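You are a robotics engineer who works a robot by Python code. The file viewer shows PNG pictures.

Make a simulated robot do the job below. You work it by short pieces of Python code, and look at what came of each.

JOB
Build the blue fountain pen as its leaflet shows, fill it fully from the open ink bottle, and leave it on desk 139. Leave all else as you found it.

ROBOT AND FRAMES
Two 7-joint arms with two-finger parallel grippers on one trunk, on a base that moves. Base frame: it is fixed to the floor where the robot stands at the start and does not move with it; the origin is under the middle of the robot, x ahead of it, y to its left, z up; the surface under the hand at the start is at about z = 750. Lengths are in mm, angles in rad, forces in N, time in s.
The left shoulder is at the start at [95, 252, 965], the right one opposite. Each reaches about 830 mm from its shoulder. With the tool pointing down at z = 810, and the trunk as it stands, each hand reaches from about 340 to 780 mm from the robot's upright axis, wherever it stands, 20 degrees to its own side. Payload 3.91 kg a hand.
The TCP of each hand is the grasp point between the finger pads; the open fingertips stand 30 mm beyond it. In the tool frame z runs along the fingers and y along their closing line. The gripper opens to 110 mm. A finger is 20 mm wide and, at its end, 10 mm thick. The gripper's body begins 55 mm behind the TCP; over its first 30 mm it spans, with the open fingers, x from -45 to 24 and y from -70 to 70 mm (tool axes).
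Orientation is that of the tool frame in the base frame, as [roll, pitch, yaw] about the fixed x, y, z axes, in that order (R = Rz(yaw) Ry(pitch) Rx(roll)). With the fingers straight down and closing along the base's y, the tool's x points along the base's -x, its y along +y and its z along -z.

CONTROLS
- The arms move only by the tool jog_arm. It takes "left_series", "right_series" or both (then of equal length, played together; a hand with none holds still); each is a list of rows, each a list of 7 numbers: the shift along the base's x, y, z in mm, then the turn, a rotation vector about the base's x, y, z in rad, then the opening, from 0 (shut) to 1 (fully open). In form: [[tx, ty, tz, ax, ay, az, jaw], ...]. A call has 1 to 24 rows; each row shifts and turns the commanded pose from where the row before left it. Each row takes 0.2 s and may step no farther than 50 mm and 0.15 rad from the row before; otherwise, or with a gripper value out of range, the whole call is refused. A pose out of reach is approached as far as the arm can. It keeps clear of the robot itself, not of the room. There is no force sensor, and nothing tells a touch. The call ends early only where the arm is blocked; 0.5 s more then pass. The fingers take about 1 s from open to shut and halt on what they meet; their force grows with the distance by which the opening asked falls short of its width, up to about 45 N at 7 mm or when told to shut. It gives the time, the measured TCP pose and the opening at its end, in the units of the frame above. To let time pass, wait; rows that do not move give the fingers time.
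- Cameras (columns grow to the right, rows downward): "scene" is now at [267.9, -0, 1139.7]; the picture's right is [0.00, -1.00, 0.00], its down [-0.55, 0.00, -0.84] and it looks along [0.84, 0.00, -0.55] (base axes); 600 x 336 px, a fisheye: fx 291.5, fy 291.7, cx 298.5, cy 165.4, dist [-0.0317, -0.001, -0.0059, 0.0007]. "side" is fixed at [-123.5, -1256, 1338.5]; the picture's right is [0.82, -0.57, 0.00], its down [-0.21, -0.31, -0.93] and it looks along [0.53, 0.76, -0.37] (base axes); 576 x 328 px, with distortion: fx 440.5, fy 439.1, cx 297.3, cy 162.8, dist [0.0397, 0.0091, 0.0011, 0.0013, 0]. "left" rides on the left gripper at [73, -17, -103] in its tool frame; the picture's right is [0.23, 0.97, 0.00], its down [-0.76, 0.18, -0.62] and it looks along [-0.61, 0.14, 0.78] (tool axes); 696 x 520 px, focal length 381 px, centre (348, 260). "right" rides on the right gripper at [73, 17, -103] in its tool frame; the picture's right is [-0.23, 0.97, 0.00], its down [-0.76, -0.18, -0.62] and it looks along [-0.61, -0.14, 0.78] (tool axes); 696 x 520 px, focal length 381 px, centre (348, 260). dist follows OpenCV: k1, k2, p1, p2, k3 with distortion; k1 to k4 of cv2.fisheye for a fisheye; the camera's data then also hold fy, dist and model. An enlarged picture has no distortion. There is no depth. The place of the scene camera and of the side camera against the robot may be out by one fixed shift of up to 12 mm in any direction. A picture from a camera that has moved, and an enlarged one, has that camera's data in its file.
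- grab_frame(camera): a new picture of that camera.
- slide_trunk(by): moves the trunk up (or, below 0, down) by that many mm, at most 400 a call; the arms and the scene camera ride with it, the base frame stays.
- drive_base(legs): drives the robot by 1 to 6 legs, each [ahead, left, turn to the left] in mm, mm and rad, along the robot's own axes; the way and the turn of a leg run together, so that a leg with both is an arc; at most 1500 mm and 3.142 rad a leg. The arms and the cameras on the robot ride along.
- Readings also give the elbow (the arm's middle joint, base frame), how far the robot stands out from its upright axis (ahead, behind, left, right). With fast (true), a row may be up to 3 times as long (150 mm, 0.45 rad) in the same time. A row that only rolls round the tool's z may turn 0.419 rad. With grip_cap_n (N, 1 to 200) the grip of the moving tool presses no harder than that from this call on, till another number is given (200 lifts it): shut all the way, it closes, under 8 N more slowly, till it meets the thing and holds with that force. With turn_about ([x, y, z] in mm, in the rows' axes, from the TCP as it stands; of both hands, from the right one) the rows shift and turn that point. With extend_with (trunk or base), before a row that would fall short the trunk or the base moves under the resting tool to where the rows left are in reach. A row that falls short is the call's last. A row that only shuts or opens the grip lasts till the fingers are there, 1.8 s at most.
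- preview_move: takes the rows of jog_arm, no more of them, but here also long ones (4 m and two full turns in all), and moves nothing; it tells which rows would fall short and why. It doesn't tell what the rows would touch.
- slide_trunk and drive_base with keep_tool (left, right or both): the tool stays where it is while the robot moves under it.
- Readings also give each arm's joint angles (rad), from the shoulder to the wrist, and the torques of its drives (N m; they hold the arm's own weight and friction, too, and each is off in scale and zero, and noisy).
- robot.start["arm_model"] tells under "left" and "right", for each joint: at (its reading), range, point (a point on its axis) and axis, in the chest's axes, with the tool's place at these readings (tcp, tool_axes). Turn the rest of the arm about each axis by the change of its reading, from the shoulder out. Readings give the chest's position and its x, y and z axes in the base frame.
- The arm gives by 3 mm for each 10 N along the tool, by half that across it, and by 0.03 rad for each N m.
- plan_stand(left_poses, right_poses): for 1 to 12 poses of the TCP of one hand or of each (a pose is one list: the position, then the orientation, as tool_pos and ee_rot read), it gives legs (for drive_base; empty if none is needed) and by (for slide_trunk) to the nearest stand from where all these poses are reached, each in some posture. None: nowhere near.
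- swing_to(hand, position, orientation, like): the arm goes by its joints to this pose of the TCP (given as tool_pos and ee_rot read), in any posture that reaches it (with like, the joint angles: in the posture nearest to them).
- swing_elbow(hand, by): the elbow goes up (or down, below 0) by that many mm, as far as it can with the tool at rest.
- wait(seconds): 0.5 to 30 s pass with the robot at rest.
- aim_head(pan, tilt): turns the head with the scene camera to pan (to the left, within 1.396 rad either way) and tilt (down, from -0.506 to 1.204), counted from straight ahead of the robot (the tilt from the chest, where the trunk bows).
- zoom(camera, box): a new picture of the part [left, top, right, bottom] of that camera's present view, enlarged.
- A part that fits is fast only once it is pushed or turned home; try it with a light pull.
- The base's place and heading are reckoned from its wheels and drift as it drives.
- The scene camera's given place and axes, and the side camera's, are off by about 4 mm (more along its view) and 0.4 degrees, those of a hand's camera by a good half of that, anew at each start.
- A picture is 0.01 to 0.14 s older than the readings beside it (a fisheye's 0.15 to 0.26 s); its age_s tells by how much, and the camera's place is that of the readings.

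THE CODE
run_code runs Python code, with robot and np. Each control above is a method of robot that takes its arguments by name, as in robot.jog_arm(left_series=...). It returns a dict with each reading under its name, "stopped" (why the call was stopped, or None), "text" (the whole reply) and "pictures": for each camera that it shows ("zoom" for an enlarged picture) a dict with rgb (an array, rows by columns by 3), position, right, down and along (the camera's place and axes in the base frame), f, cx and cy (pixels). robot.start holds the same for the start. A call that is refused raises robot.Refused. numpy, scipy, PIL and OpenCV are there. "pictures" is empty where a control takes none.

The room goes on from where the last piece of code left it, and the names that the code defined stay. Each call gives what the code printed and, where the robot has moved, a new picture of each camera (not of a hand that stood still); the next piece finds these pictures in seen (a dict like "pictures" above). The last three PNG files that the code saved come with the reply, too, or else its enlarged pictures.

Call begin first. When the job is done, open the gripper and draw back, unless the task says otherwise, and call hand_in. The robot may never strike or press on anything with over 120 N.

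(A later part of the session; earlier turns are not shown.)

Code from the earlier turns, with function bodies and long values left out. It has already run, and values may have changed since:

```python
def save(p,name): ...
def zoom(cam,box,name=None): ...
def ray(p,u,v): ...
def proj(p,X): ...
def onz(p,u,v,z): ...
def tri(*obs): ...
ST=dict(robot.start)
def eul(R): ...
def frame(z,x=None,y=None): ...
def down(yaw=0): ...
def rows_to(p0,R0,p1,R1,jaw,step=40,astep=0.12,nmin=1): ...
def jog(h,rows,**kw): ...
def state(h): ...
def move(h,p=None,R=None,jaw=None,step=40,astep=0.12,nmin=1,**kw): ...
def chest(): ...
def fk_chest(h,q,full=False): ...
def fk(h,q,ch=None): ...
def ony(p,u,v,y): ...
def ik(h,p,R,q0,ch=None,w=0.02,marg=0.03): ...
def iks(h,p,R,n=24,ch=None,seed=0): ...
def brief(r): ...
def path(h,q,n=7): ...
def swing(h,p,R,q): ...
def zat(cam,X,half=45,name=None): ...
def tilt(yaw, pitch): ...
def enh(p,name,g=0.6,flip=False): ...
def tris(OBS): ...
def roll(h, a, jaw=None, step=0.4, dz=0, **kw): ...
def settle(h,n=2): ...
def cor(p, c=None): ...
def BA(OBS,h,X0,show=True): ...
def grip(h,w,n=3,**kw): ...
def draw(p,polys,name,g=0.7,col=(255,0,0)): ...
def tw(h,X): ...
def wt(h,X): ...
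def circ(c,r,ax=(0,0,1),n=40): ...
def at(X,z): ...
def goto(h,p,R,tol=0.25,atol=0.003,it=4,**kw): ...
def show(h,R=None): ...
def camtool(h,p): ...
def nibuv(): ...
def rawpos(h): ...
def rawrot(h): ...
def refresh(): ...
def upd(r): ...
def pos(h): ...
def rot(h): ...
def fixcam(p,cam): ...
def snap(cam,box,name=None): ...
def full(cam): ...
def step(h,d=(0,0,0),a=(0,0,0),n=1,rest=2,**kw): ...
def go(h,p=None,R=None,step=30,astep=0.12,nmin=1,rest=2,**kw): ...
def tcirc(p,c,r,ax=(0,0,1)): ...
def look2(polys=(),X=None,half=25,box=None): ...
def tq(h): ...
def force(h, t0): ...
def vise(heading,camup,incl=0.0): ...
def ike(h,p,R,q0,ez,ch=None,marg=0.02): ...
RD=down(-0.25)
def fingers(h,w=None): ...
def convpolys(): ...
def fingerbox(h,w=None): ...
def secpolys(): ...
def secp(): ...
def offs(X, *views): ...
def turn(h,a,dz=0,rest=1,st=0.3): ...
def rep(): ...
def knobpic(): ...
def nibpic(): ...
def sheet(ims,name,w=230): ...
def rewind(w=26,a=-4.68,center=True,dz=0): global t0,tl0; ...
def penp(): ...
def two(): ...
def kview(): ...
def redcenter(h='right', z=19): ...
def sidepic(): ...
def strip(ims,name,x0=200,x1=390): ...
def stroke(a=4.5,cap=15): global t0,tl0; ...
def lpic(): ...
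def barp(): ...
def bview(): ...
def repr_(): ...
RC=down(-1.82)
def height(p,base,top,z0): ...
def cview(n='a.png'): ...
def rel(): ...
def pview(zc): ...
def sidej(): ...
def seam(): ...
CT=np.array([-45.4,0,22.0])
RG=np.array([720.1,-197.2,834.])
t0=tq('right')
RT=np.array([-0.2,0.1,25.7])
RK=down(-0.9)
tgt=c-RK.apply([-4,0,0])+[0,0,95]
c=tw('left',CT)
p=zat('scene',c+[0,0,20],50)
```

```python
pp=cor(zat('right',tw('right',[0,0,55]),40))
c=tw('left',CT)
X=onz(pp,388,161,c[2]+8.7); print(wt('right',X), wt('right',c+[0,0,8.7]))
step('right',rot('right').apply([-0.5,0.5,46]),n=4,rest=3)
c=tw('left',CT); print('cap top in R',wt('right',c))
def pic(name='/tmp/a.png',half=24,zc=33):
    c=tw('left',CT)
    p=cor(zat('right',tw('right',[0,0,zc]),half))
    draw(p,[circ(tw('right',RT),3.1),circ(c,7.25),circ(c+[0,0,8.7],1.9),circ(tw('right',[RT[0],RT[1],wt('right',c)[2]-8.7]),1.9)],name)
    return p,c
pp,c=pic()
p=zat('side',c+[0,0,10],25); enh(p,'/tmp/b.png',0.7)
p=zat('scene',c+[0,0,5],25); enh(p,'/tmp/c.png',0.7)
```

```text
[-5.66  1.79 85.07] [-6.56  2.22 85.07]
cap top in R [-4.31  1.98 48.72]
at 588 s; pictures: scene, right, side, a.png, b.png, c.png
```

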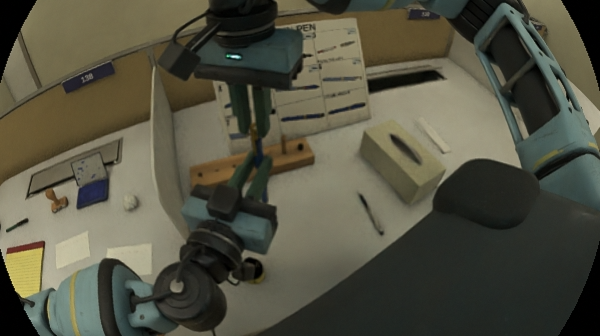

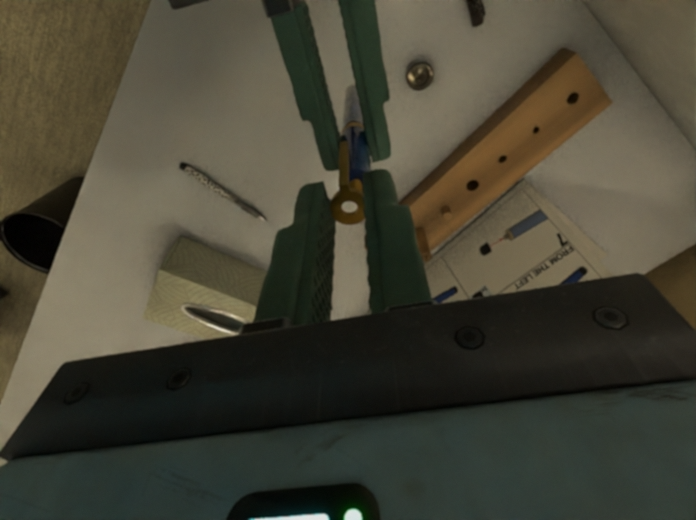

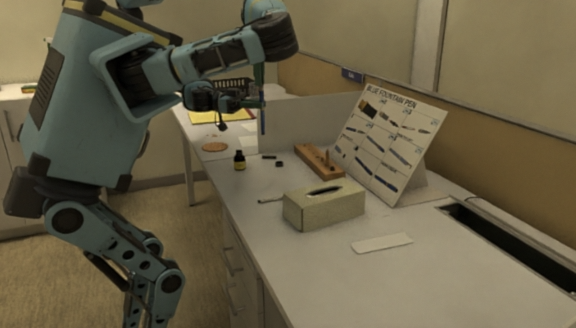

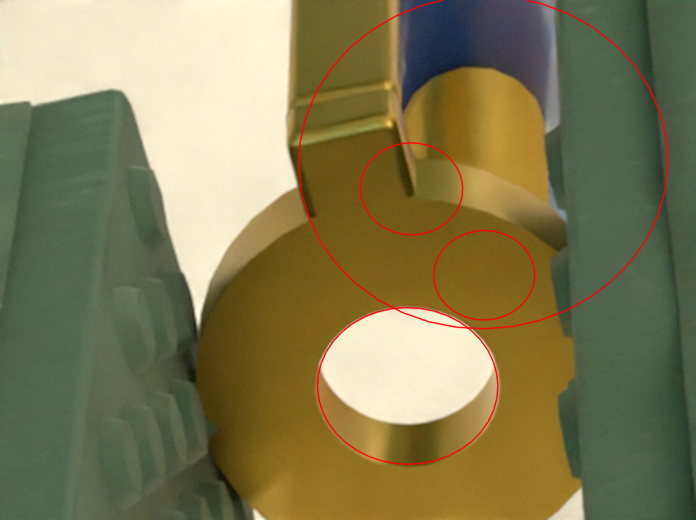

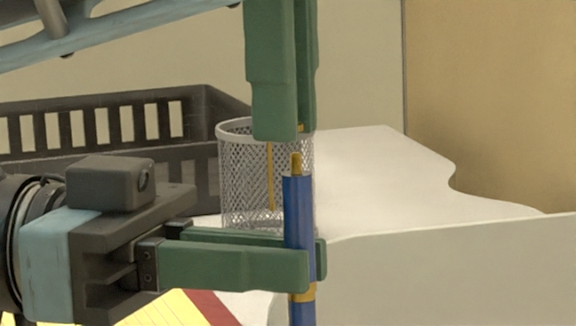

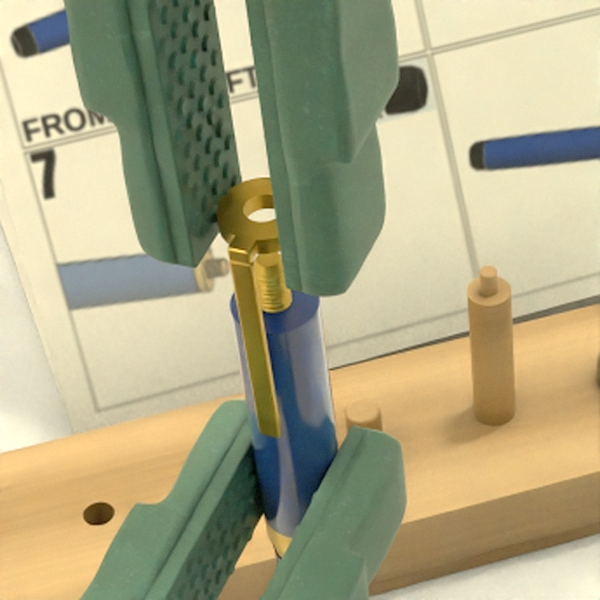

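```python
X=onz(pp,474,128,c[2]); print(wt('right',X), wt('left',X))
CT=wt('left',X)
def off(): return wt('right',tw('left',CT))-RT
o=off(); print(o)
step('right',rot('right').apply([o[0],o[1],o[2]-8.7-2-3]),n=3,rest=3)
print(off())
pp,c=pic(zc=30)
p=zat('side',c+[0,0,10],25); enh(p,'/tmp/b.png',0.7)
p=zat('scene',c+[0,0,5],25); enh(p,'/tmp/c.png',0.7)
```

```text
[-3.42  2.17 48.72] [-45.4    0.19  21.11]
[-3.22  2.07 23.02]
[-0.59 -1.05 12.64]
at 589 s; pictures: scene, right, side, a.png, b.png, c.png
```

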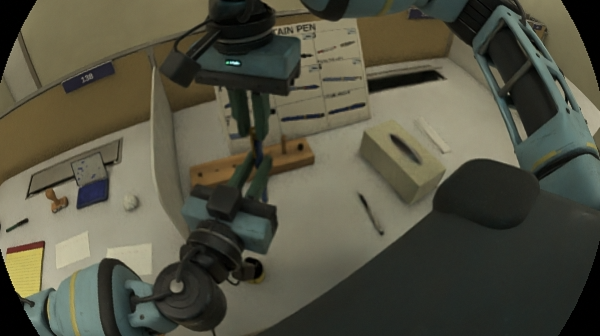

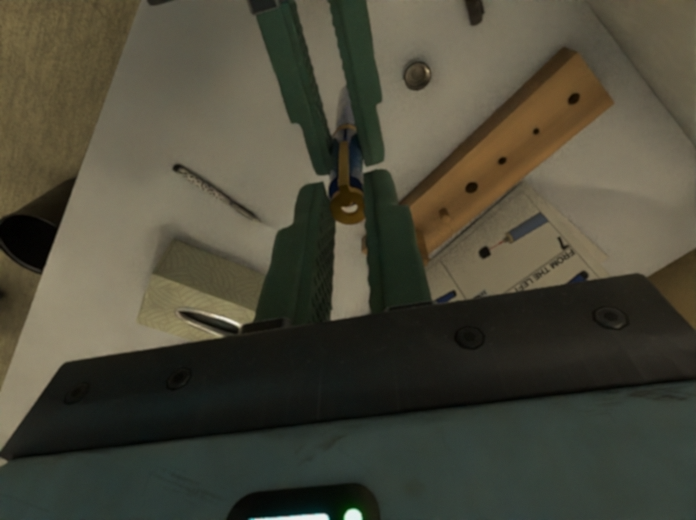

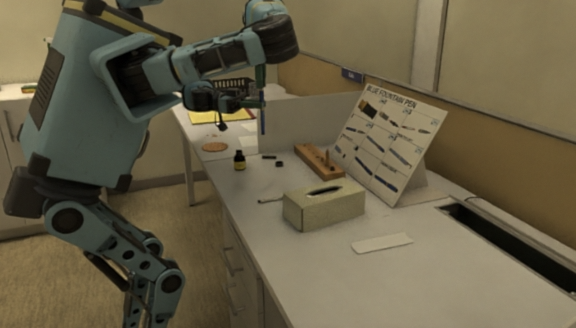

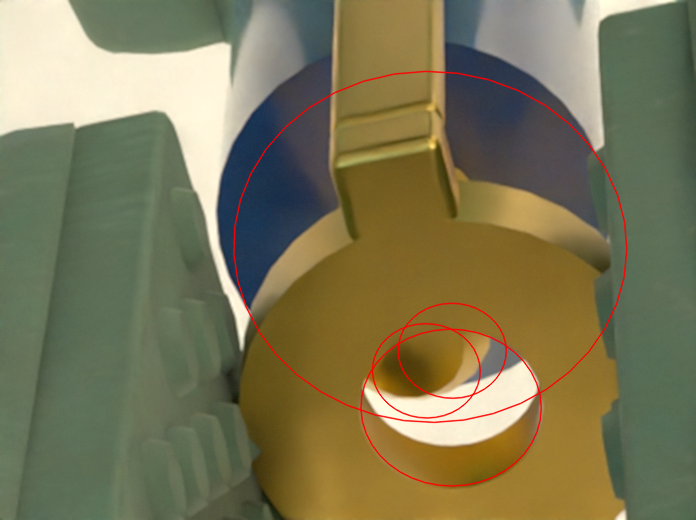

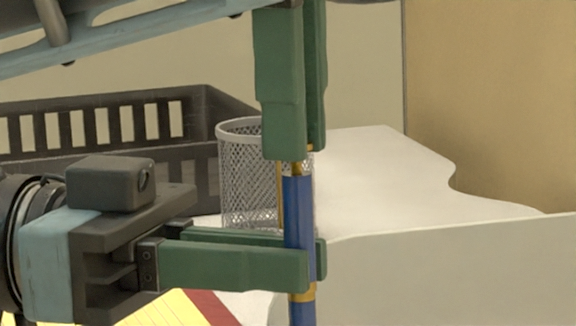

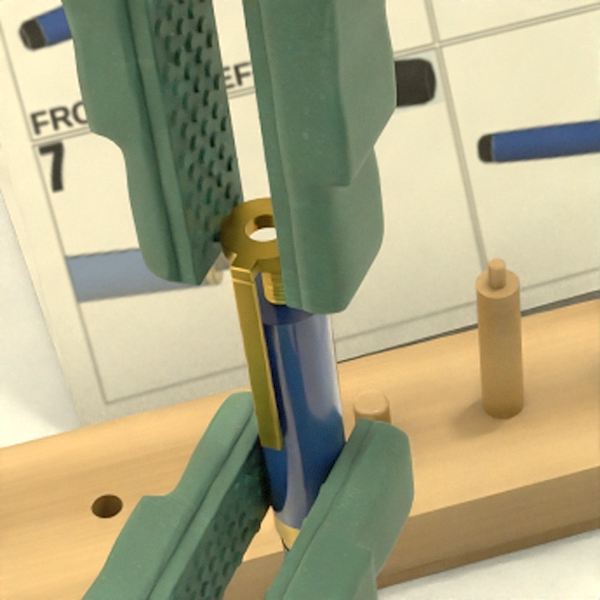

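```python
X=onz(pp,411,348,c[2]+8.7); o=wt('right',X)-RT; print(o)
step('right',rot('right').apply([o[0],o[1]*0.85,0.5]),n=1,rest=3)
print(off())
pp,c=pic(zc=30)
p=zat('side',c+[0,0,10],25); enh(p,'/tmp/b.png',0.7)
```

```text
[-0.43 -1.41  3.94]
[ 0.19 -0.58 13.02]
at 590 s; pictures: scene, side, a.png, b.png
```

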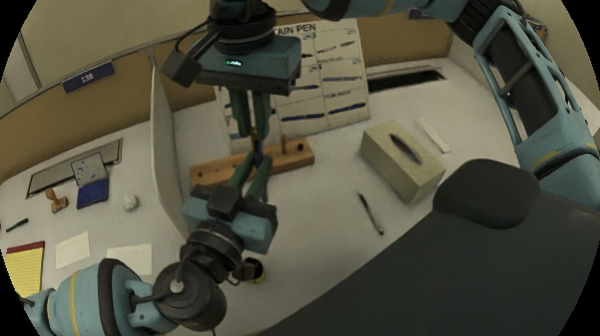

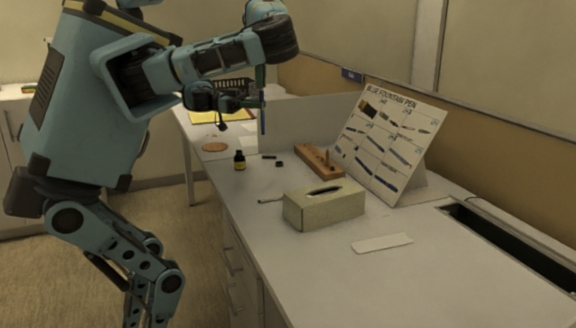

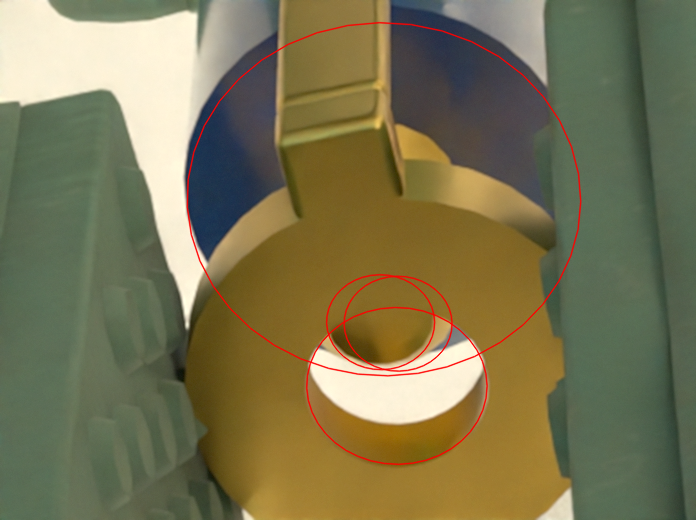

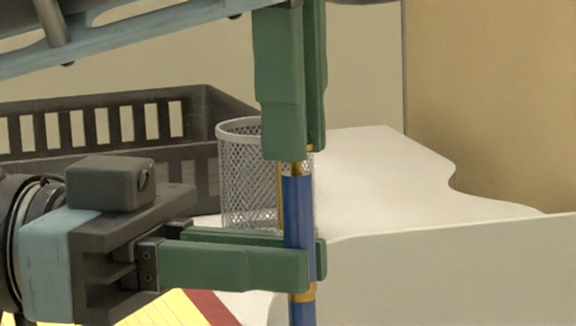

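```python
t0=tq('right')
step('right',rot('right').apply([0.2,-0.4,5]),n=4,rest=3)
print(off(),force('right',t0),ST['right_width'])
pp,c=pic(zc=28)
p=zat('side',c+[0,0,10],25); enh(p,'/tmp/b.png',0.7)
p=zat('scene',c+[0,0,5],25); enh(p,'/tmp/c.png',0.7)
```

```text
[ 0.36 -0.32  7.35] [ 1.2   1.08 -1.22] 14.0
at 592 s; pictures: scene, right, side, a.png, b.png, c.png
```

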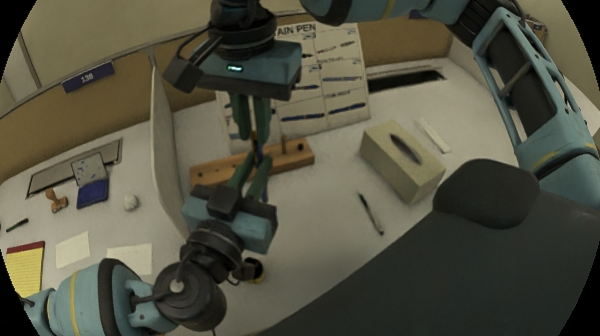

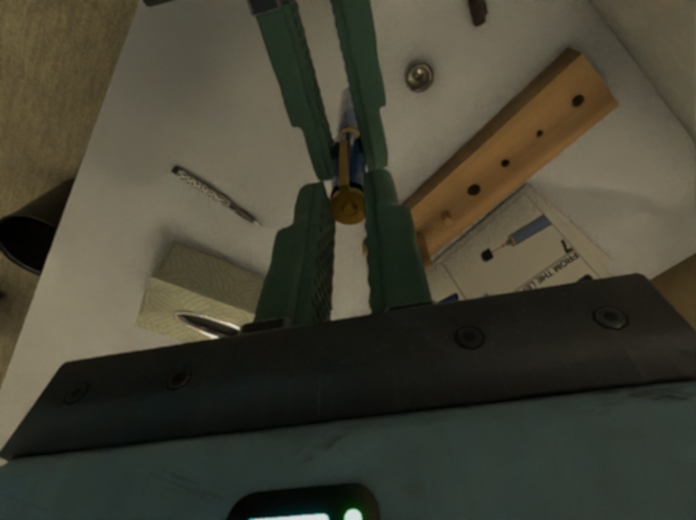

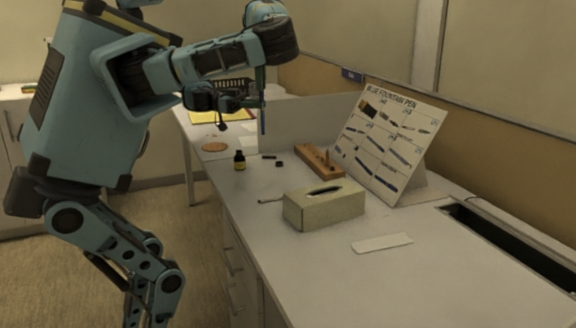

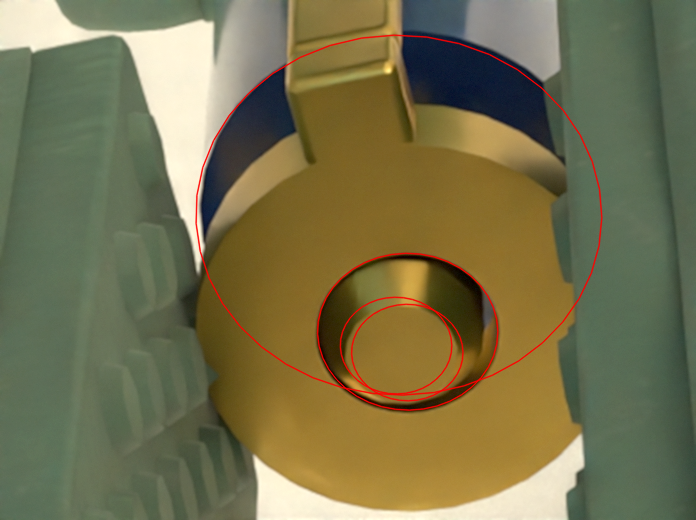

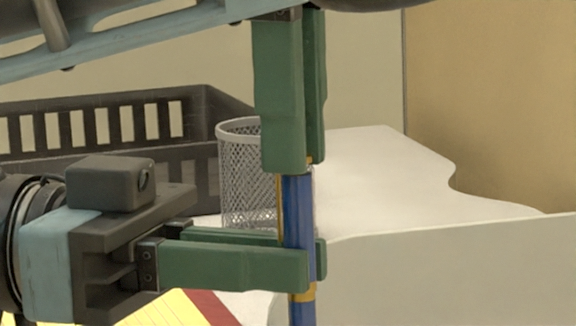

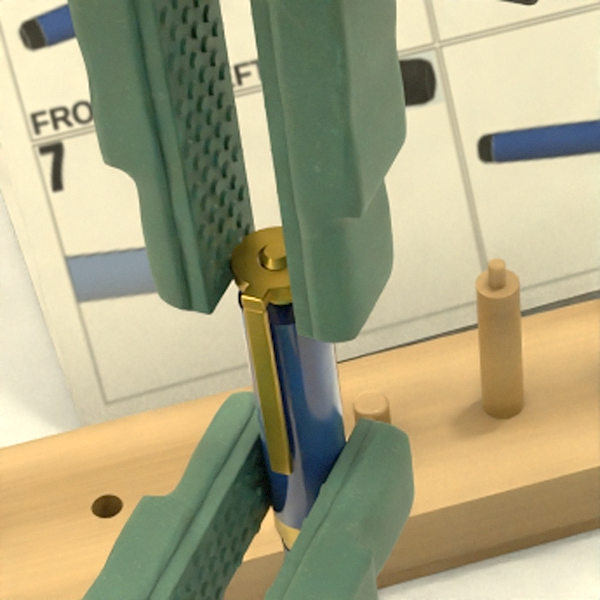

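```python
step('right',rot('right').apply([0,0,2.5]),n=2,rest=3)
print(off(),force('right',t0),ST['right_width'])
grip('right',26,4)
print(off())
pp,c=pic(zc=28)
p=zat('side',c+[0,0,0],25); enh(p,'/tmp/b.png',0.7)
p=zat('scene',c+[0,0,0],25); enh(p,'/tmp/c.png',0.7)
```

```text
[-0.4   0.26  4.01] [ 1.58  1.37 -0.46] 14.0
right width 26.1 [ 558.09  -59.98 1058.22]
[-0.27  0.19  4.76]
at 594 s; pictures: scene, right, left, side, a.png, b.png, c.png
```

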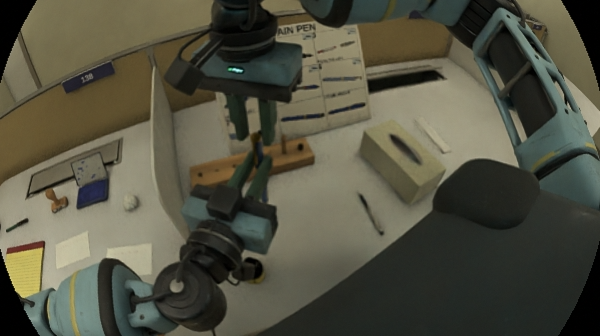

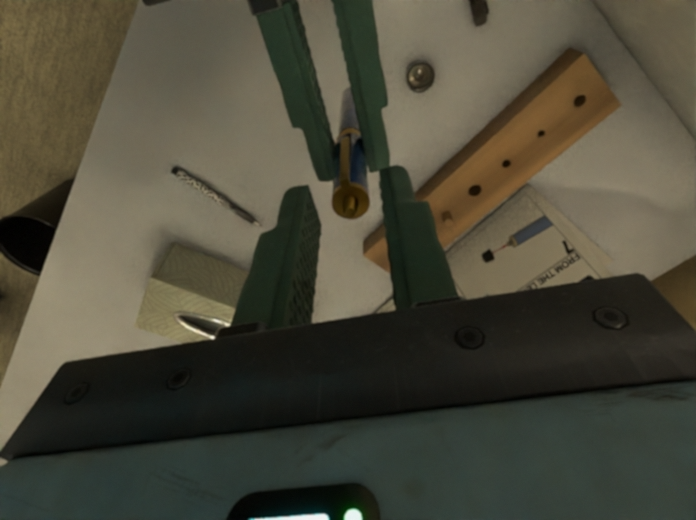

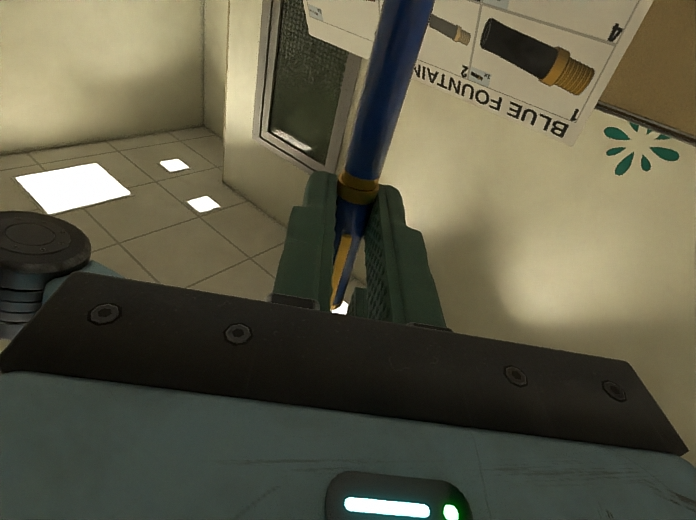

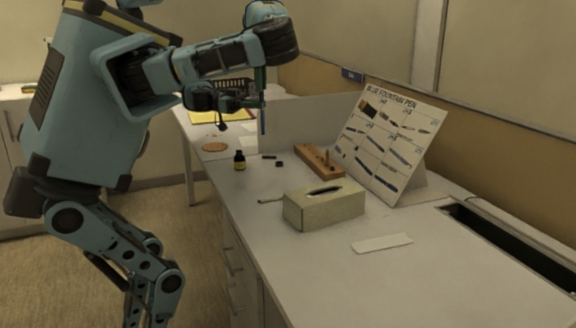

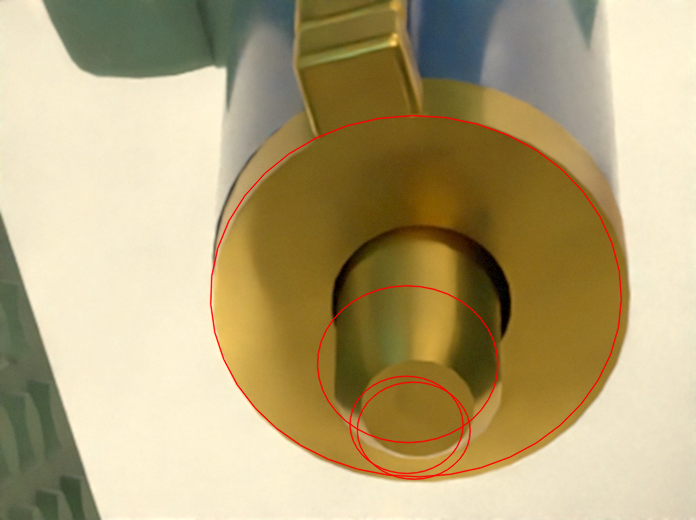

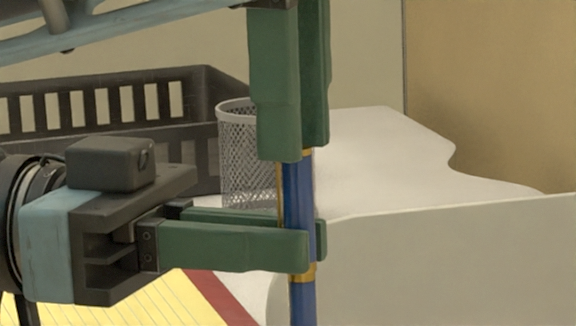

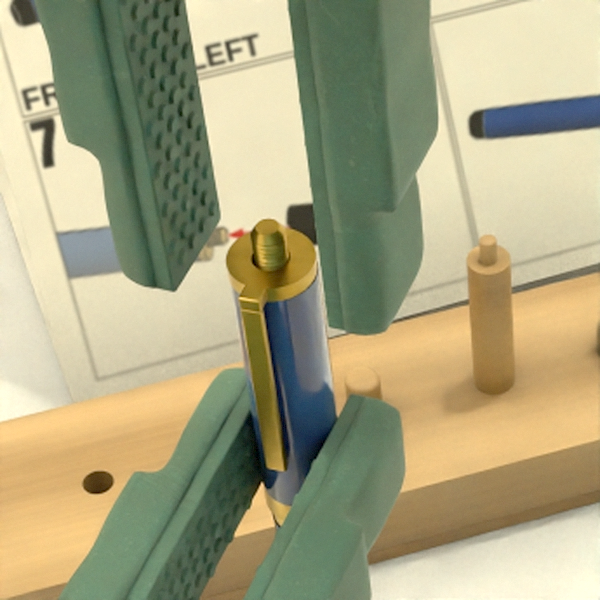

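```python
step('right',(0,0,50),n=3,rest=2)
c=tw('left',CT)
p=zat('side',c+[0,0,-10],25); enh(p,'/tmp/b.png',0.7)
p=zat('scene',c+[0,0,0],20); enh(p,'/tmp/c.png',0.7)
FN=np.array([709.6,-237.3,779.6])
go('right',[660,-170,1060],down(-0.5))
go('right',[FN[0],FN[1],900],RD)
go('right',[FN[0],FN[1],850],RD)
p=cor(zat('right',FN+[0,0,5],25)); PF1=p
draw(p,[circ(FN,7.25),circ(FN+[0,0,11],7.25),circ(tw('right',[0,0,pos('right')[2]-779.6]),1)],'/tmp/a.png')
state('right')
```

```text
right at [ 661.07 -170.29 1061.11] err [ 1.07 -0.29  1.11] [0.0013, 0.0058, -0.0009] raw [ 0.63  0.89 -1.31] w 26.1
right at [ 709.38 -237.5   897.24] err [-0.22 -0.2  -2.76] [0.0015, -0.0031, 0.0037] raw [ 0.62  0.1  -0.64] w 26.1
right at [ 709.72 -236.81  850.29] err [0.12 0.49 0.29] [0.0016, -0.0028, 0.0042] raw [0.88 0.01 0.61] w 26.1
right [ 709.72 -236.81  850.29] [3.14, 0.005, 2.895] w 26.1 q [1.939, 0.796, -1.658, 1.335, -1.609, 1.386, -2.353] elb [437.0, -363.6, 1097.9]
at 599 s; pictures: scene, right, side, b.png, c.png, a.png
```

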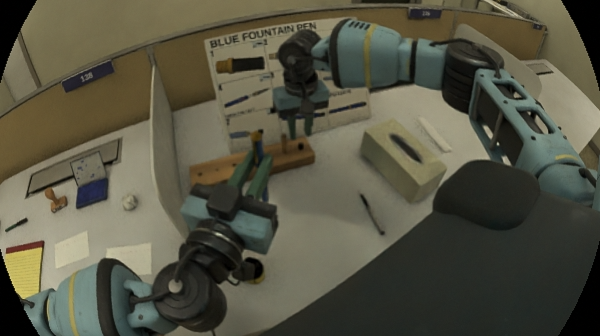

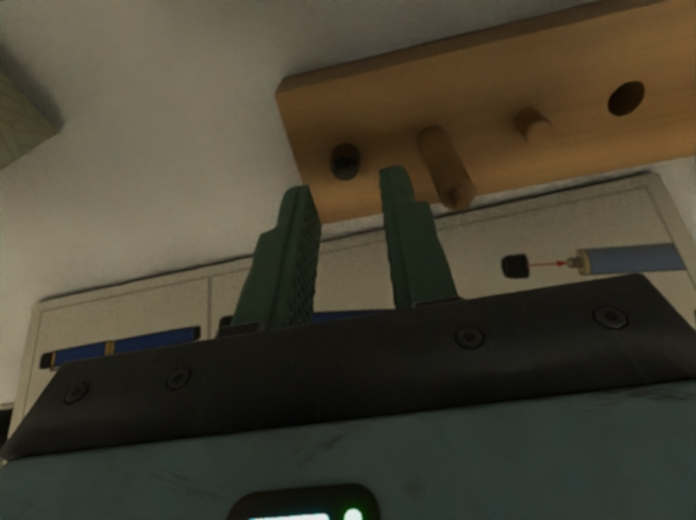

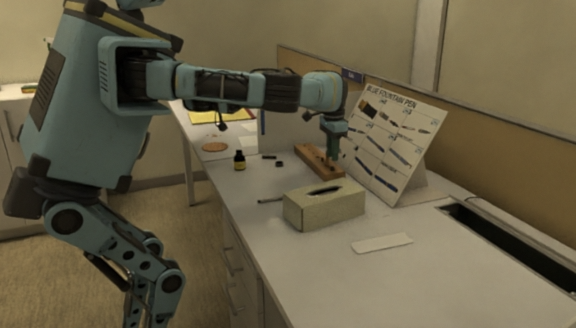

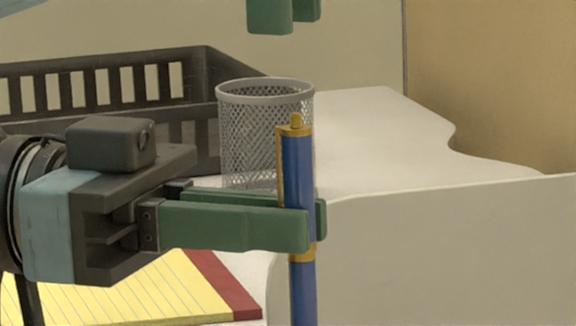

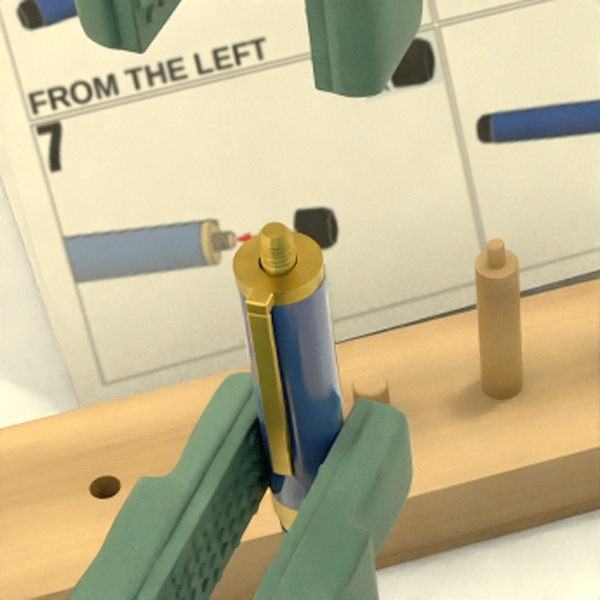

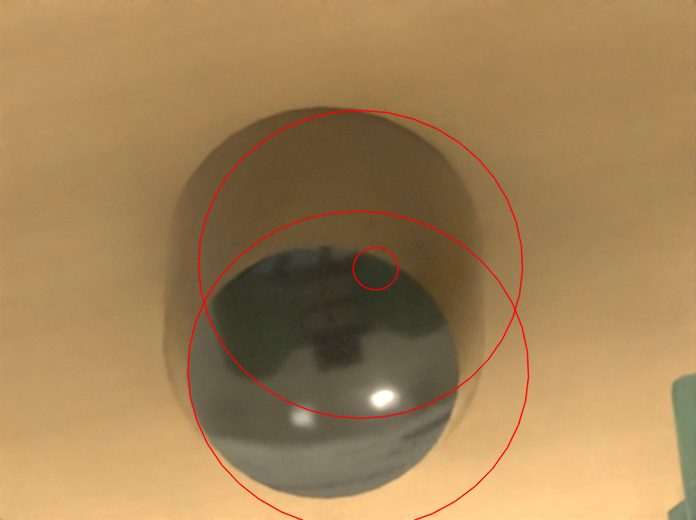

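```python
F1=onz(PF1,326,256,779.6); print(F1, wt('right',F1))
go('right',[F1[0],F1[1],880],RD)
go('right',[F1[0],F1[1],880],RC)
go('right',[F1[0],F1[1],835],RC)
p=cor(zat('right',F1+[0,0,5],25)); PF2=p
draw(p,[circ(F1,7.1),circ(F1+[0,0,12],5.8),circ(tw('right',[0,0,pos('right')[2]-779.6]),1)],'/tmp/a.png')
state('right')
p=zat('side',F1+[0,0,20],25); enh(p,'/tmp/b.png',0.7)
```

```text
[ 709.09 -238.29  779.6 ] [ 0.42 -1.75 70.68]
right at [ 709.45 -238.63  881.8 ] err [ 0.35 -0.34  1.8 ] [-0.0003, 0.005, -0.0073] raw [ 0.65 -0.47 -0.7 ] w 26.1
right at [ 709.89 -238.17  879.33] err [ 0.8   0.13 -0.67] [-0.0082, 0.005, 0.0021] raw [ 0.21 -0.93 -0.63] w 26.1
right at [ 712.51 -238.67  836.53] err [ 3.42 -0.38  1.53] [0.0005, -0.0035, 0.0034] raw [-3.71  0.47 -0.83] w 26.1
right [ 712.51 -238.67  836.53] [3.14, 0.001, 1.325] w 26.1 q [1.927, 0.789, -1.67, 1.319, -1.613, 1.361, -0.789] elb [435.3, -365.1, 1089.6]
at 605 s; pictures: scene, right, left, side, a.png, b.png
```

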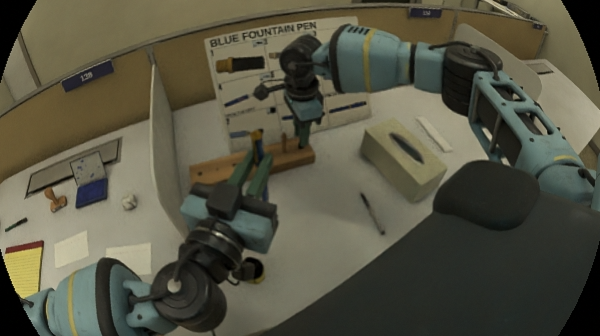

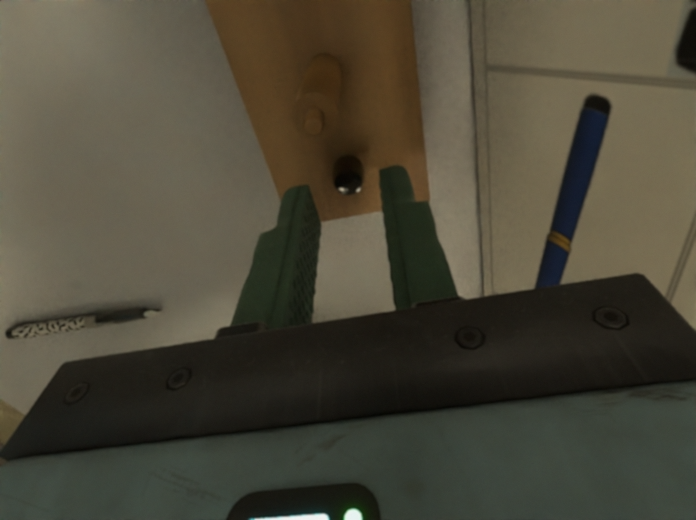

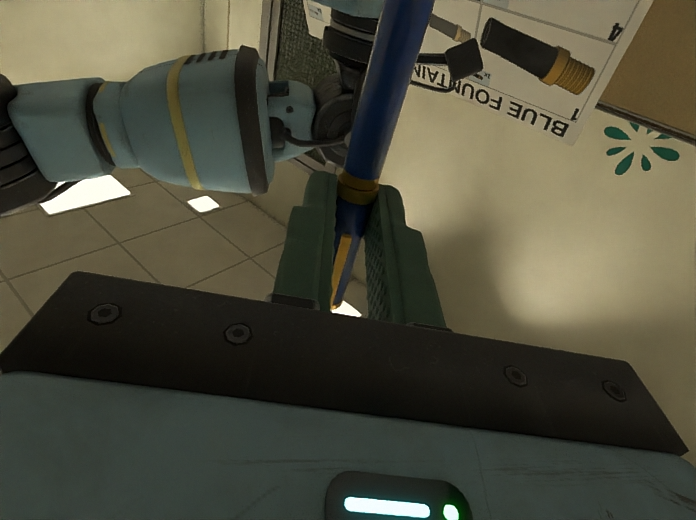

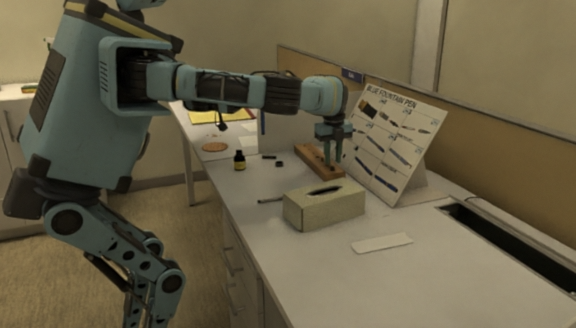

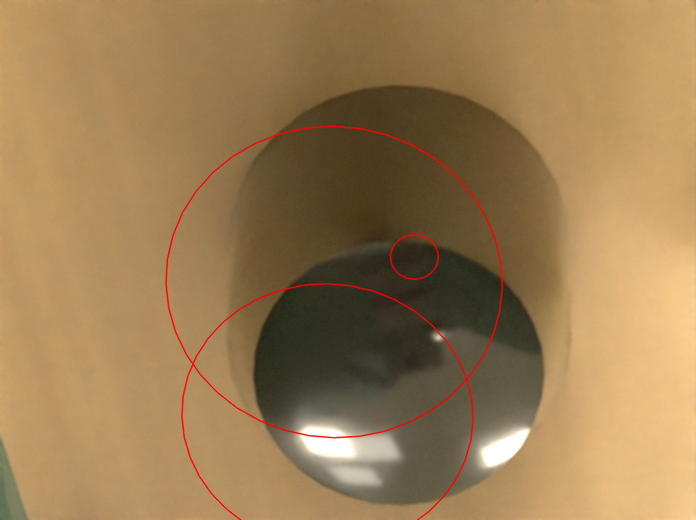

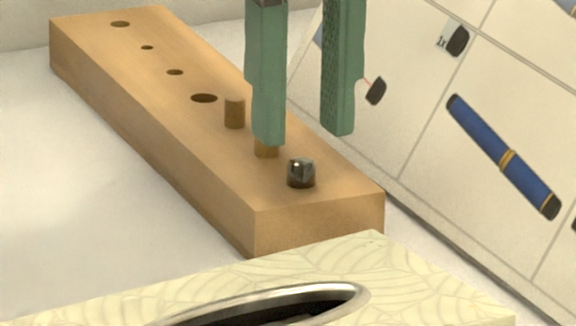

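```python
X=wt('right',onz(PF2,399,240,779.6)); print(X)
step('right',rot('right').apply([0.4,-0.6,0])+[0,0,-23],n=4,rest=3)
print(pos('right'),rawpos('right'))
p=cor(zat('right',tw('right',[0,0,27]),22)); PF3=p
h=pos('right')[2]-779.6
draw(p,[circ(tw('right',[0,0,h]),7.1),circ(tw('right',[0,0,h-11]),5.8)]+fingers('right'),'/tmp/a.png')
p=zat('side',F1+[0,0,10],25); enh(p,'/tmp/b.png',0.7)
p=zat('scene',F1+[0,0,10],25); enh(p,'/tmp/c.png',0.7)
```

```text
[ 0.19 -0.25 56.93]
[ 710.83 -239.19  810.84] [ 709.6 -237.8  811. ]
at 606 s; pictures: scene, right, left, side, a.png, b.png, c.png
```

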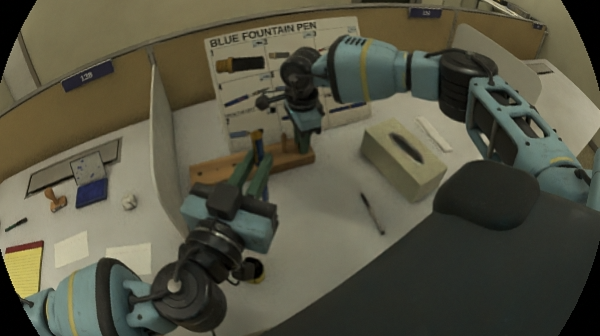

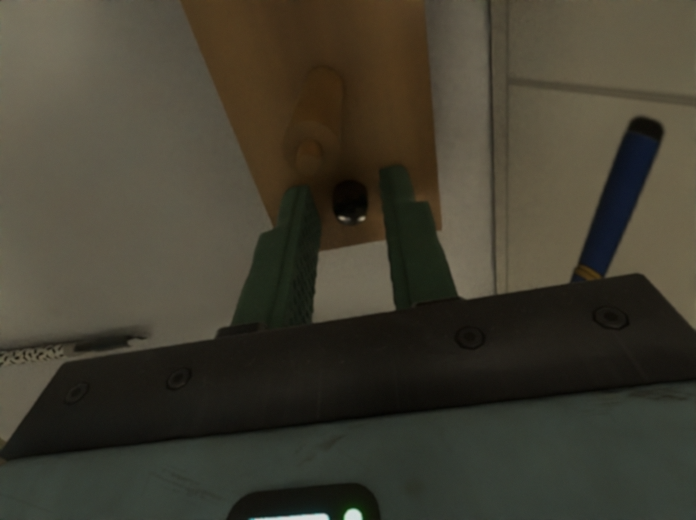

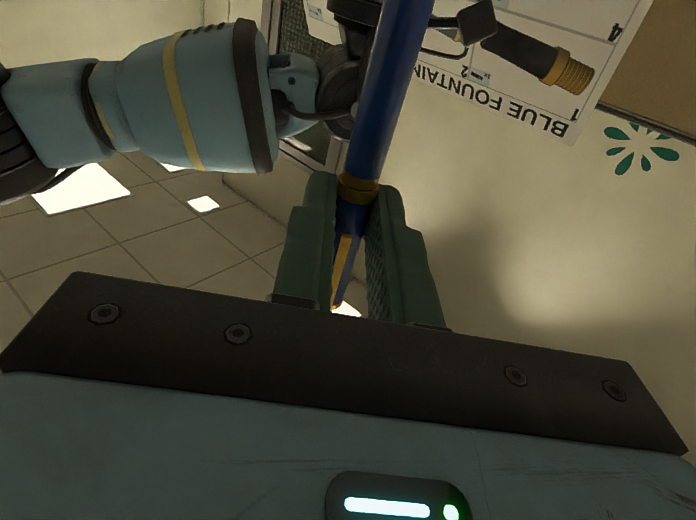

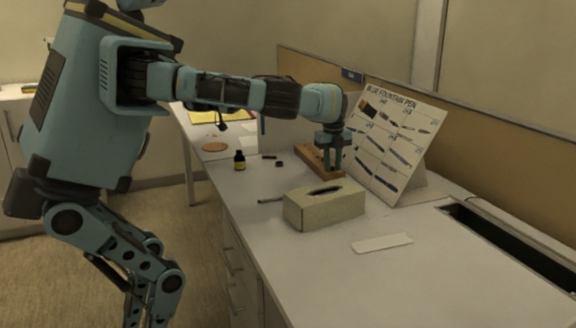

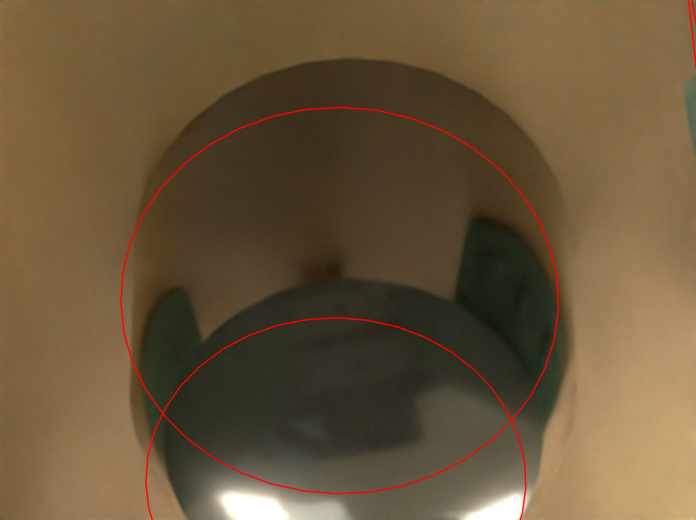

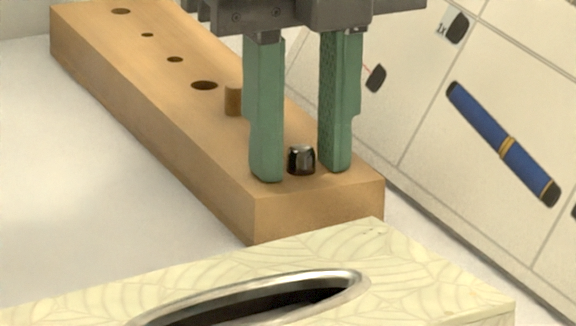

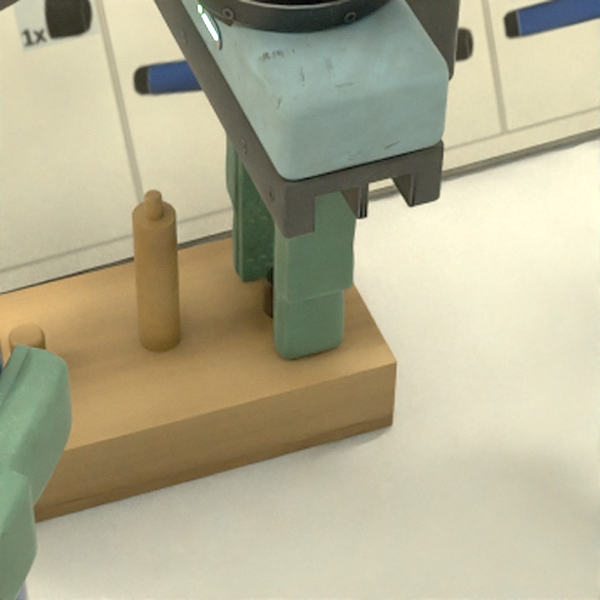

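```python
X=wt('right',onz(PF3,353,252,779.6)); print(X)
step('right',rot('right').apply([1.3,0.5,0])+[0,0,0.8],n=1,rest=3)
print(pos('right'),rawpos('right'))
p=cor(zat('right',tw('right',[0,0,27]),22)); PF3=p
h=pos('right')[2]-779.6
draw(p,[circ(tw('right',[0,0,h]),7.1),circ(tw('right',[0,0,h-10]),5.8)]+fingers('right'),'/tmp/a.png')
p=zat('side',F1+[0,0,10],25); enh(p,'/tmp/b.png',0.7)
```

```text
[ 1.02  0.9  31.24]
[ 710.52 -237.62  811.93] [ 708.8 -236.8  811.8]
at 607 s; pictures: scene, side, a.png, b.png
```

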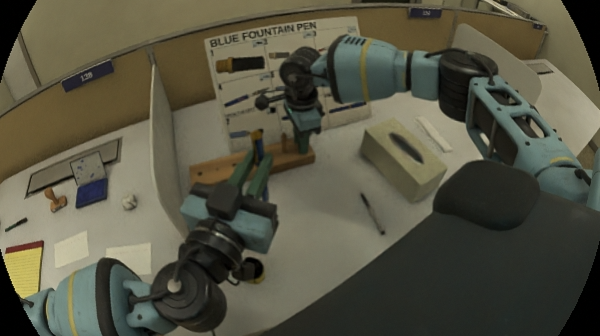

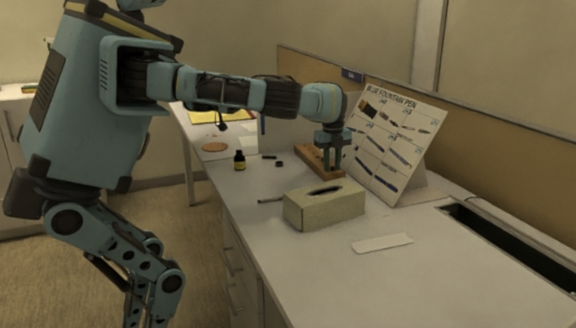

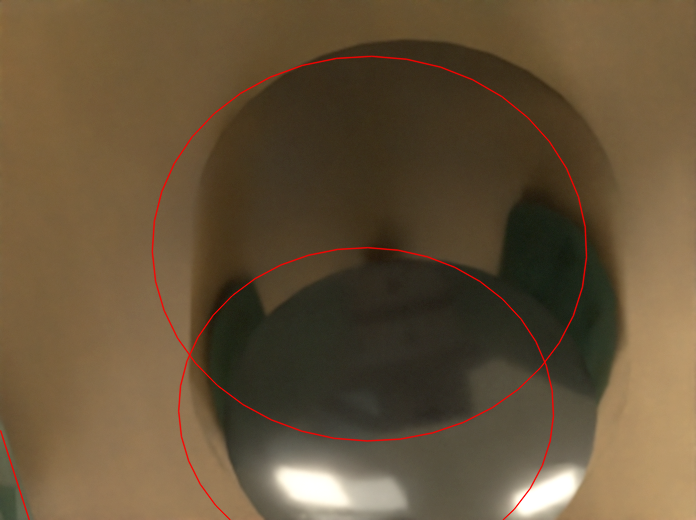

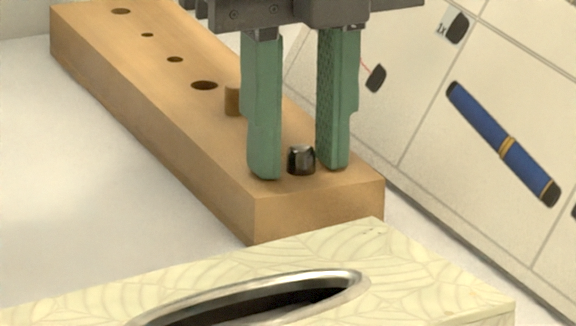

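```python
X=wt('right',onz(PF3,409,232,779.6)); print(X)
step('right',rot('right').apply([0.1,1.0,0]),n=1,rest=3)
print(pos('right'),rawpos('right'))
def fpic(name):
    p=cor(zat('right',tw('right',[0,0,27]),22))
    draw(p,[circ(tw('right',[0,0,32.3]),7.1),circ(tw('right',[0,0,22.3]),5.8)]+fingers('right'),name); return p
fpic('/tmp/a.png')
t0=tq('right')
grip('right',0,4,grip_cap_n=20)
print(force('right',t0))
fpic('/tmp/b.png')
p=zat('side',F1+[0,0,10],25); enh(p,'/tmp/c.png',0.7)
```

```text
[-0.33  1.5  32.33]
[ 711.84 -237.96  812.08] [ 710.7 -237.1  811.6]
right width 13.6 [ 711.21 -237.95  811.1 ]
[-2.07 -0.56  1.3 ]
at 610 s; pictures: scene, right, side, a.png, b.png, c.png
```

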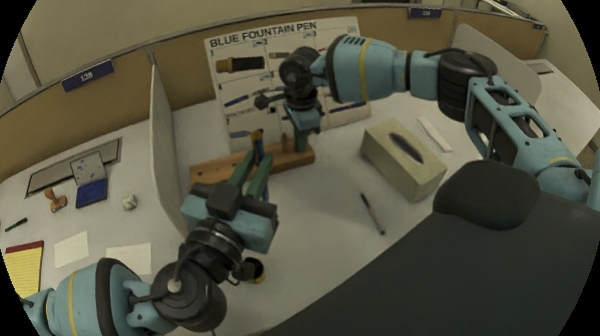

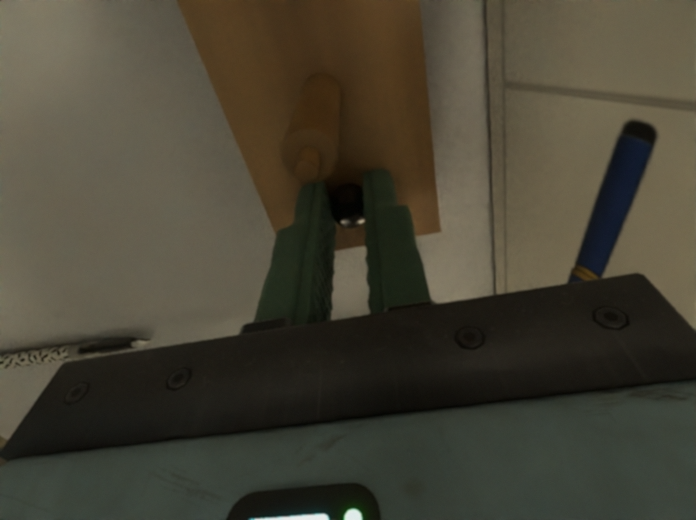

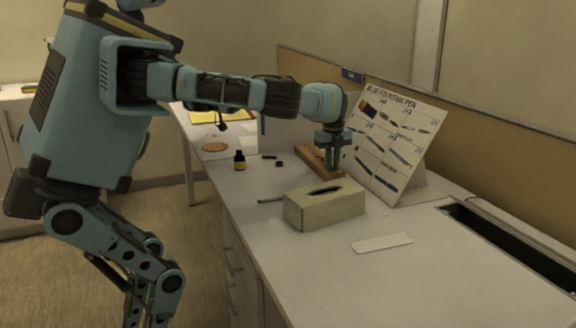

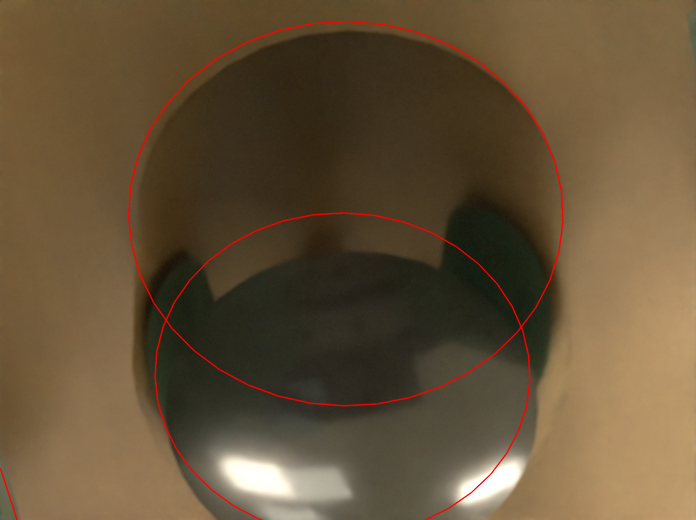

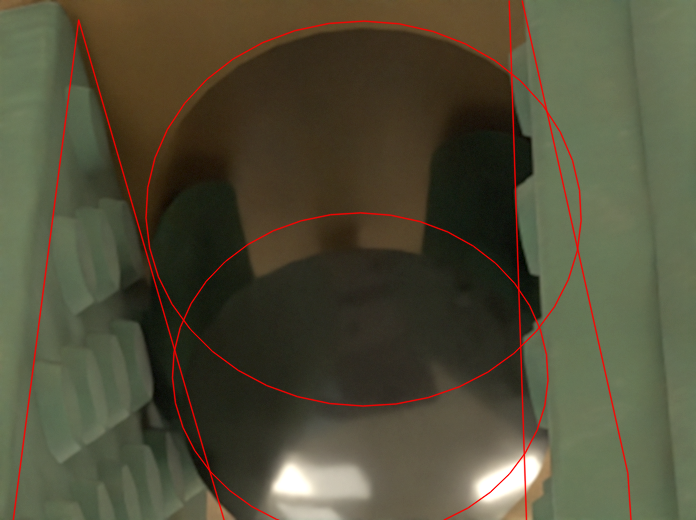

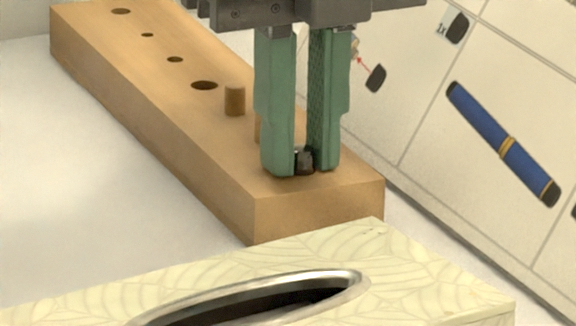

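```python
step('right',(0,0,14),n=4,rest=2)
print(pos('right'),ST['right_width'],force('right',t0))
fpic('/tmp/a.png')
p=zat('side',F1+[0,0,10],25); enh(p,'/tmp/b.png',0.7)
step('right',(0,0,70),n=3,rest=1)
p=zat('side',tw('right',[0,0,30]),25); enh(p,'/tmp/c.png',0.7)
```

```text
[ 711.87 -236.6   826.21] 13.6 [-5.36 -1.02  3.31]
at 612 s; pictures: scene, right, left, side, a.png, b.png, c.png
```

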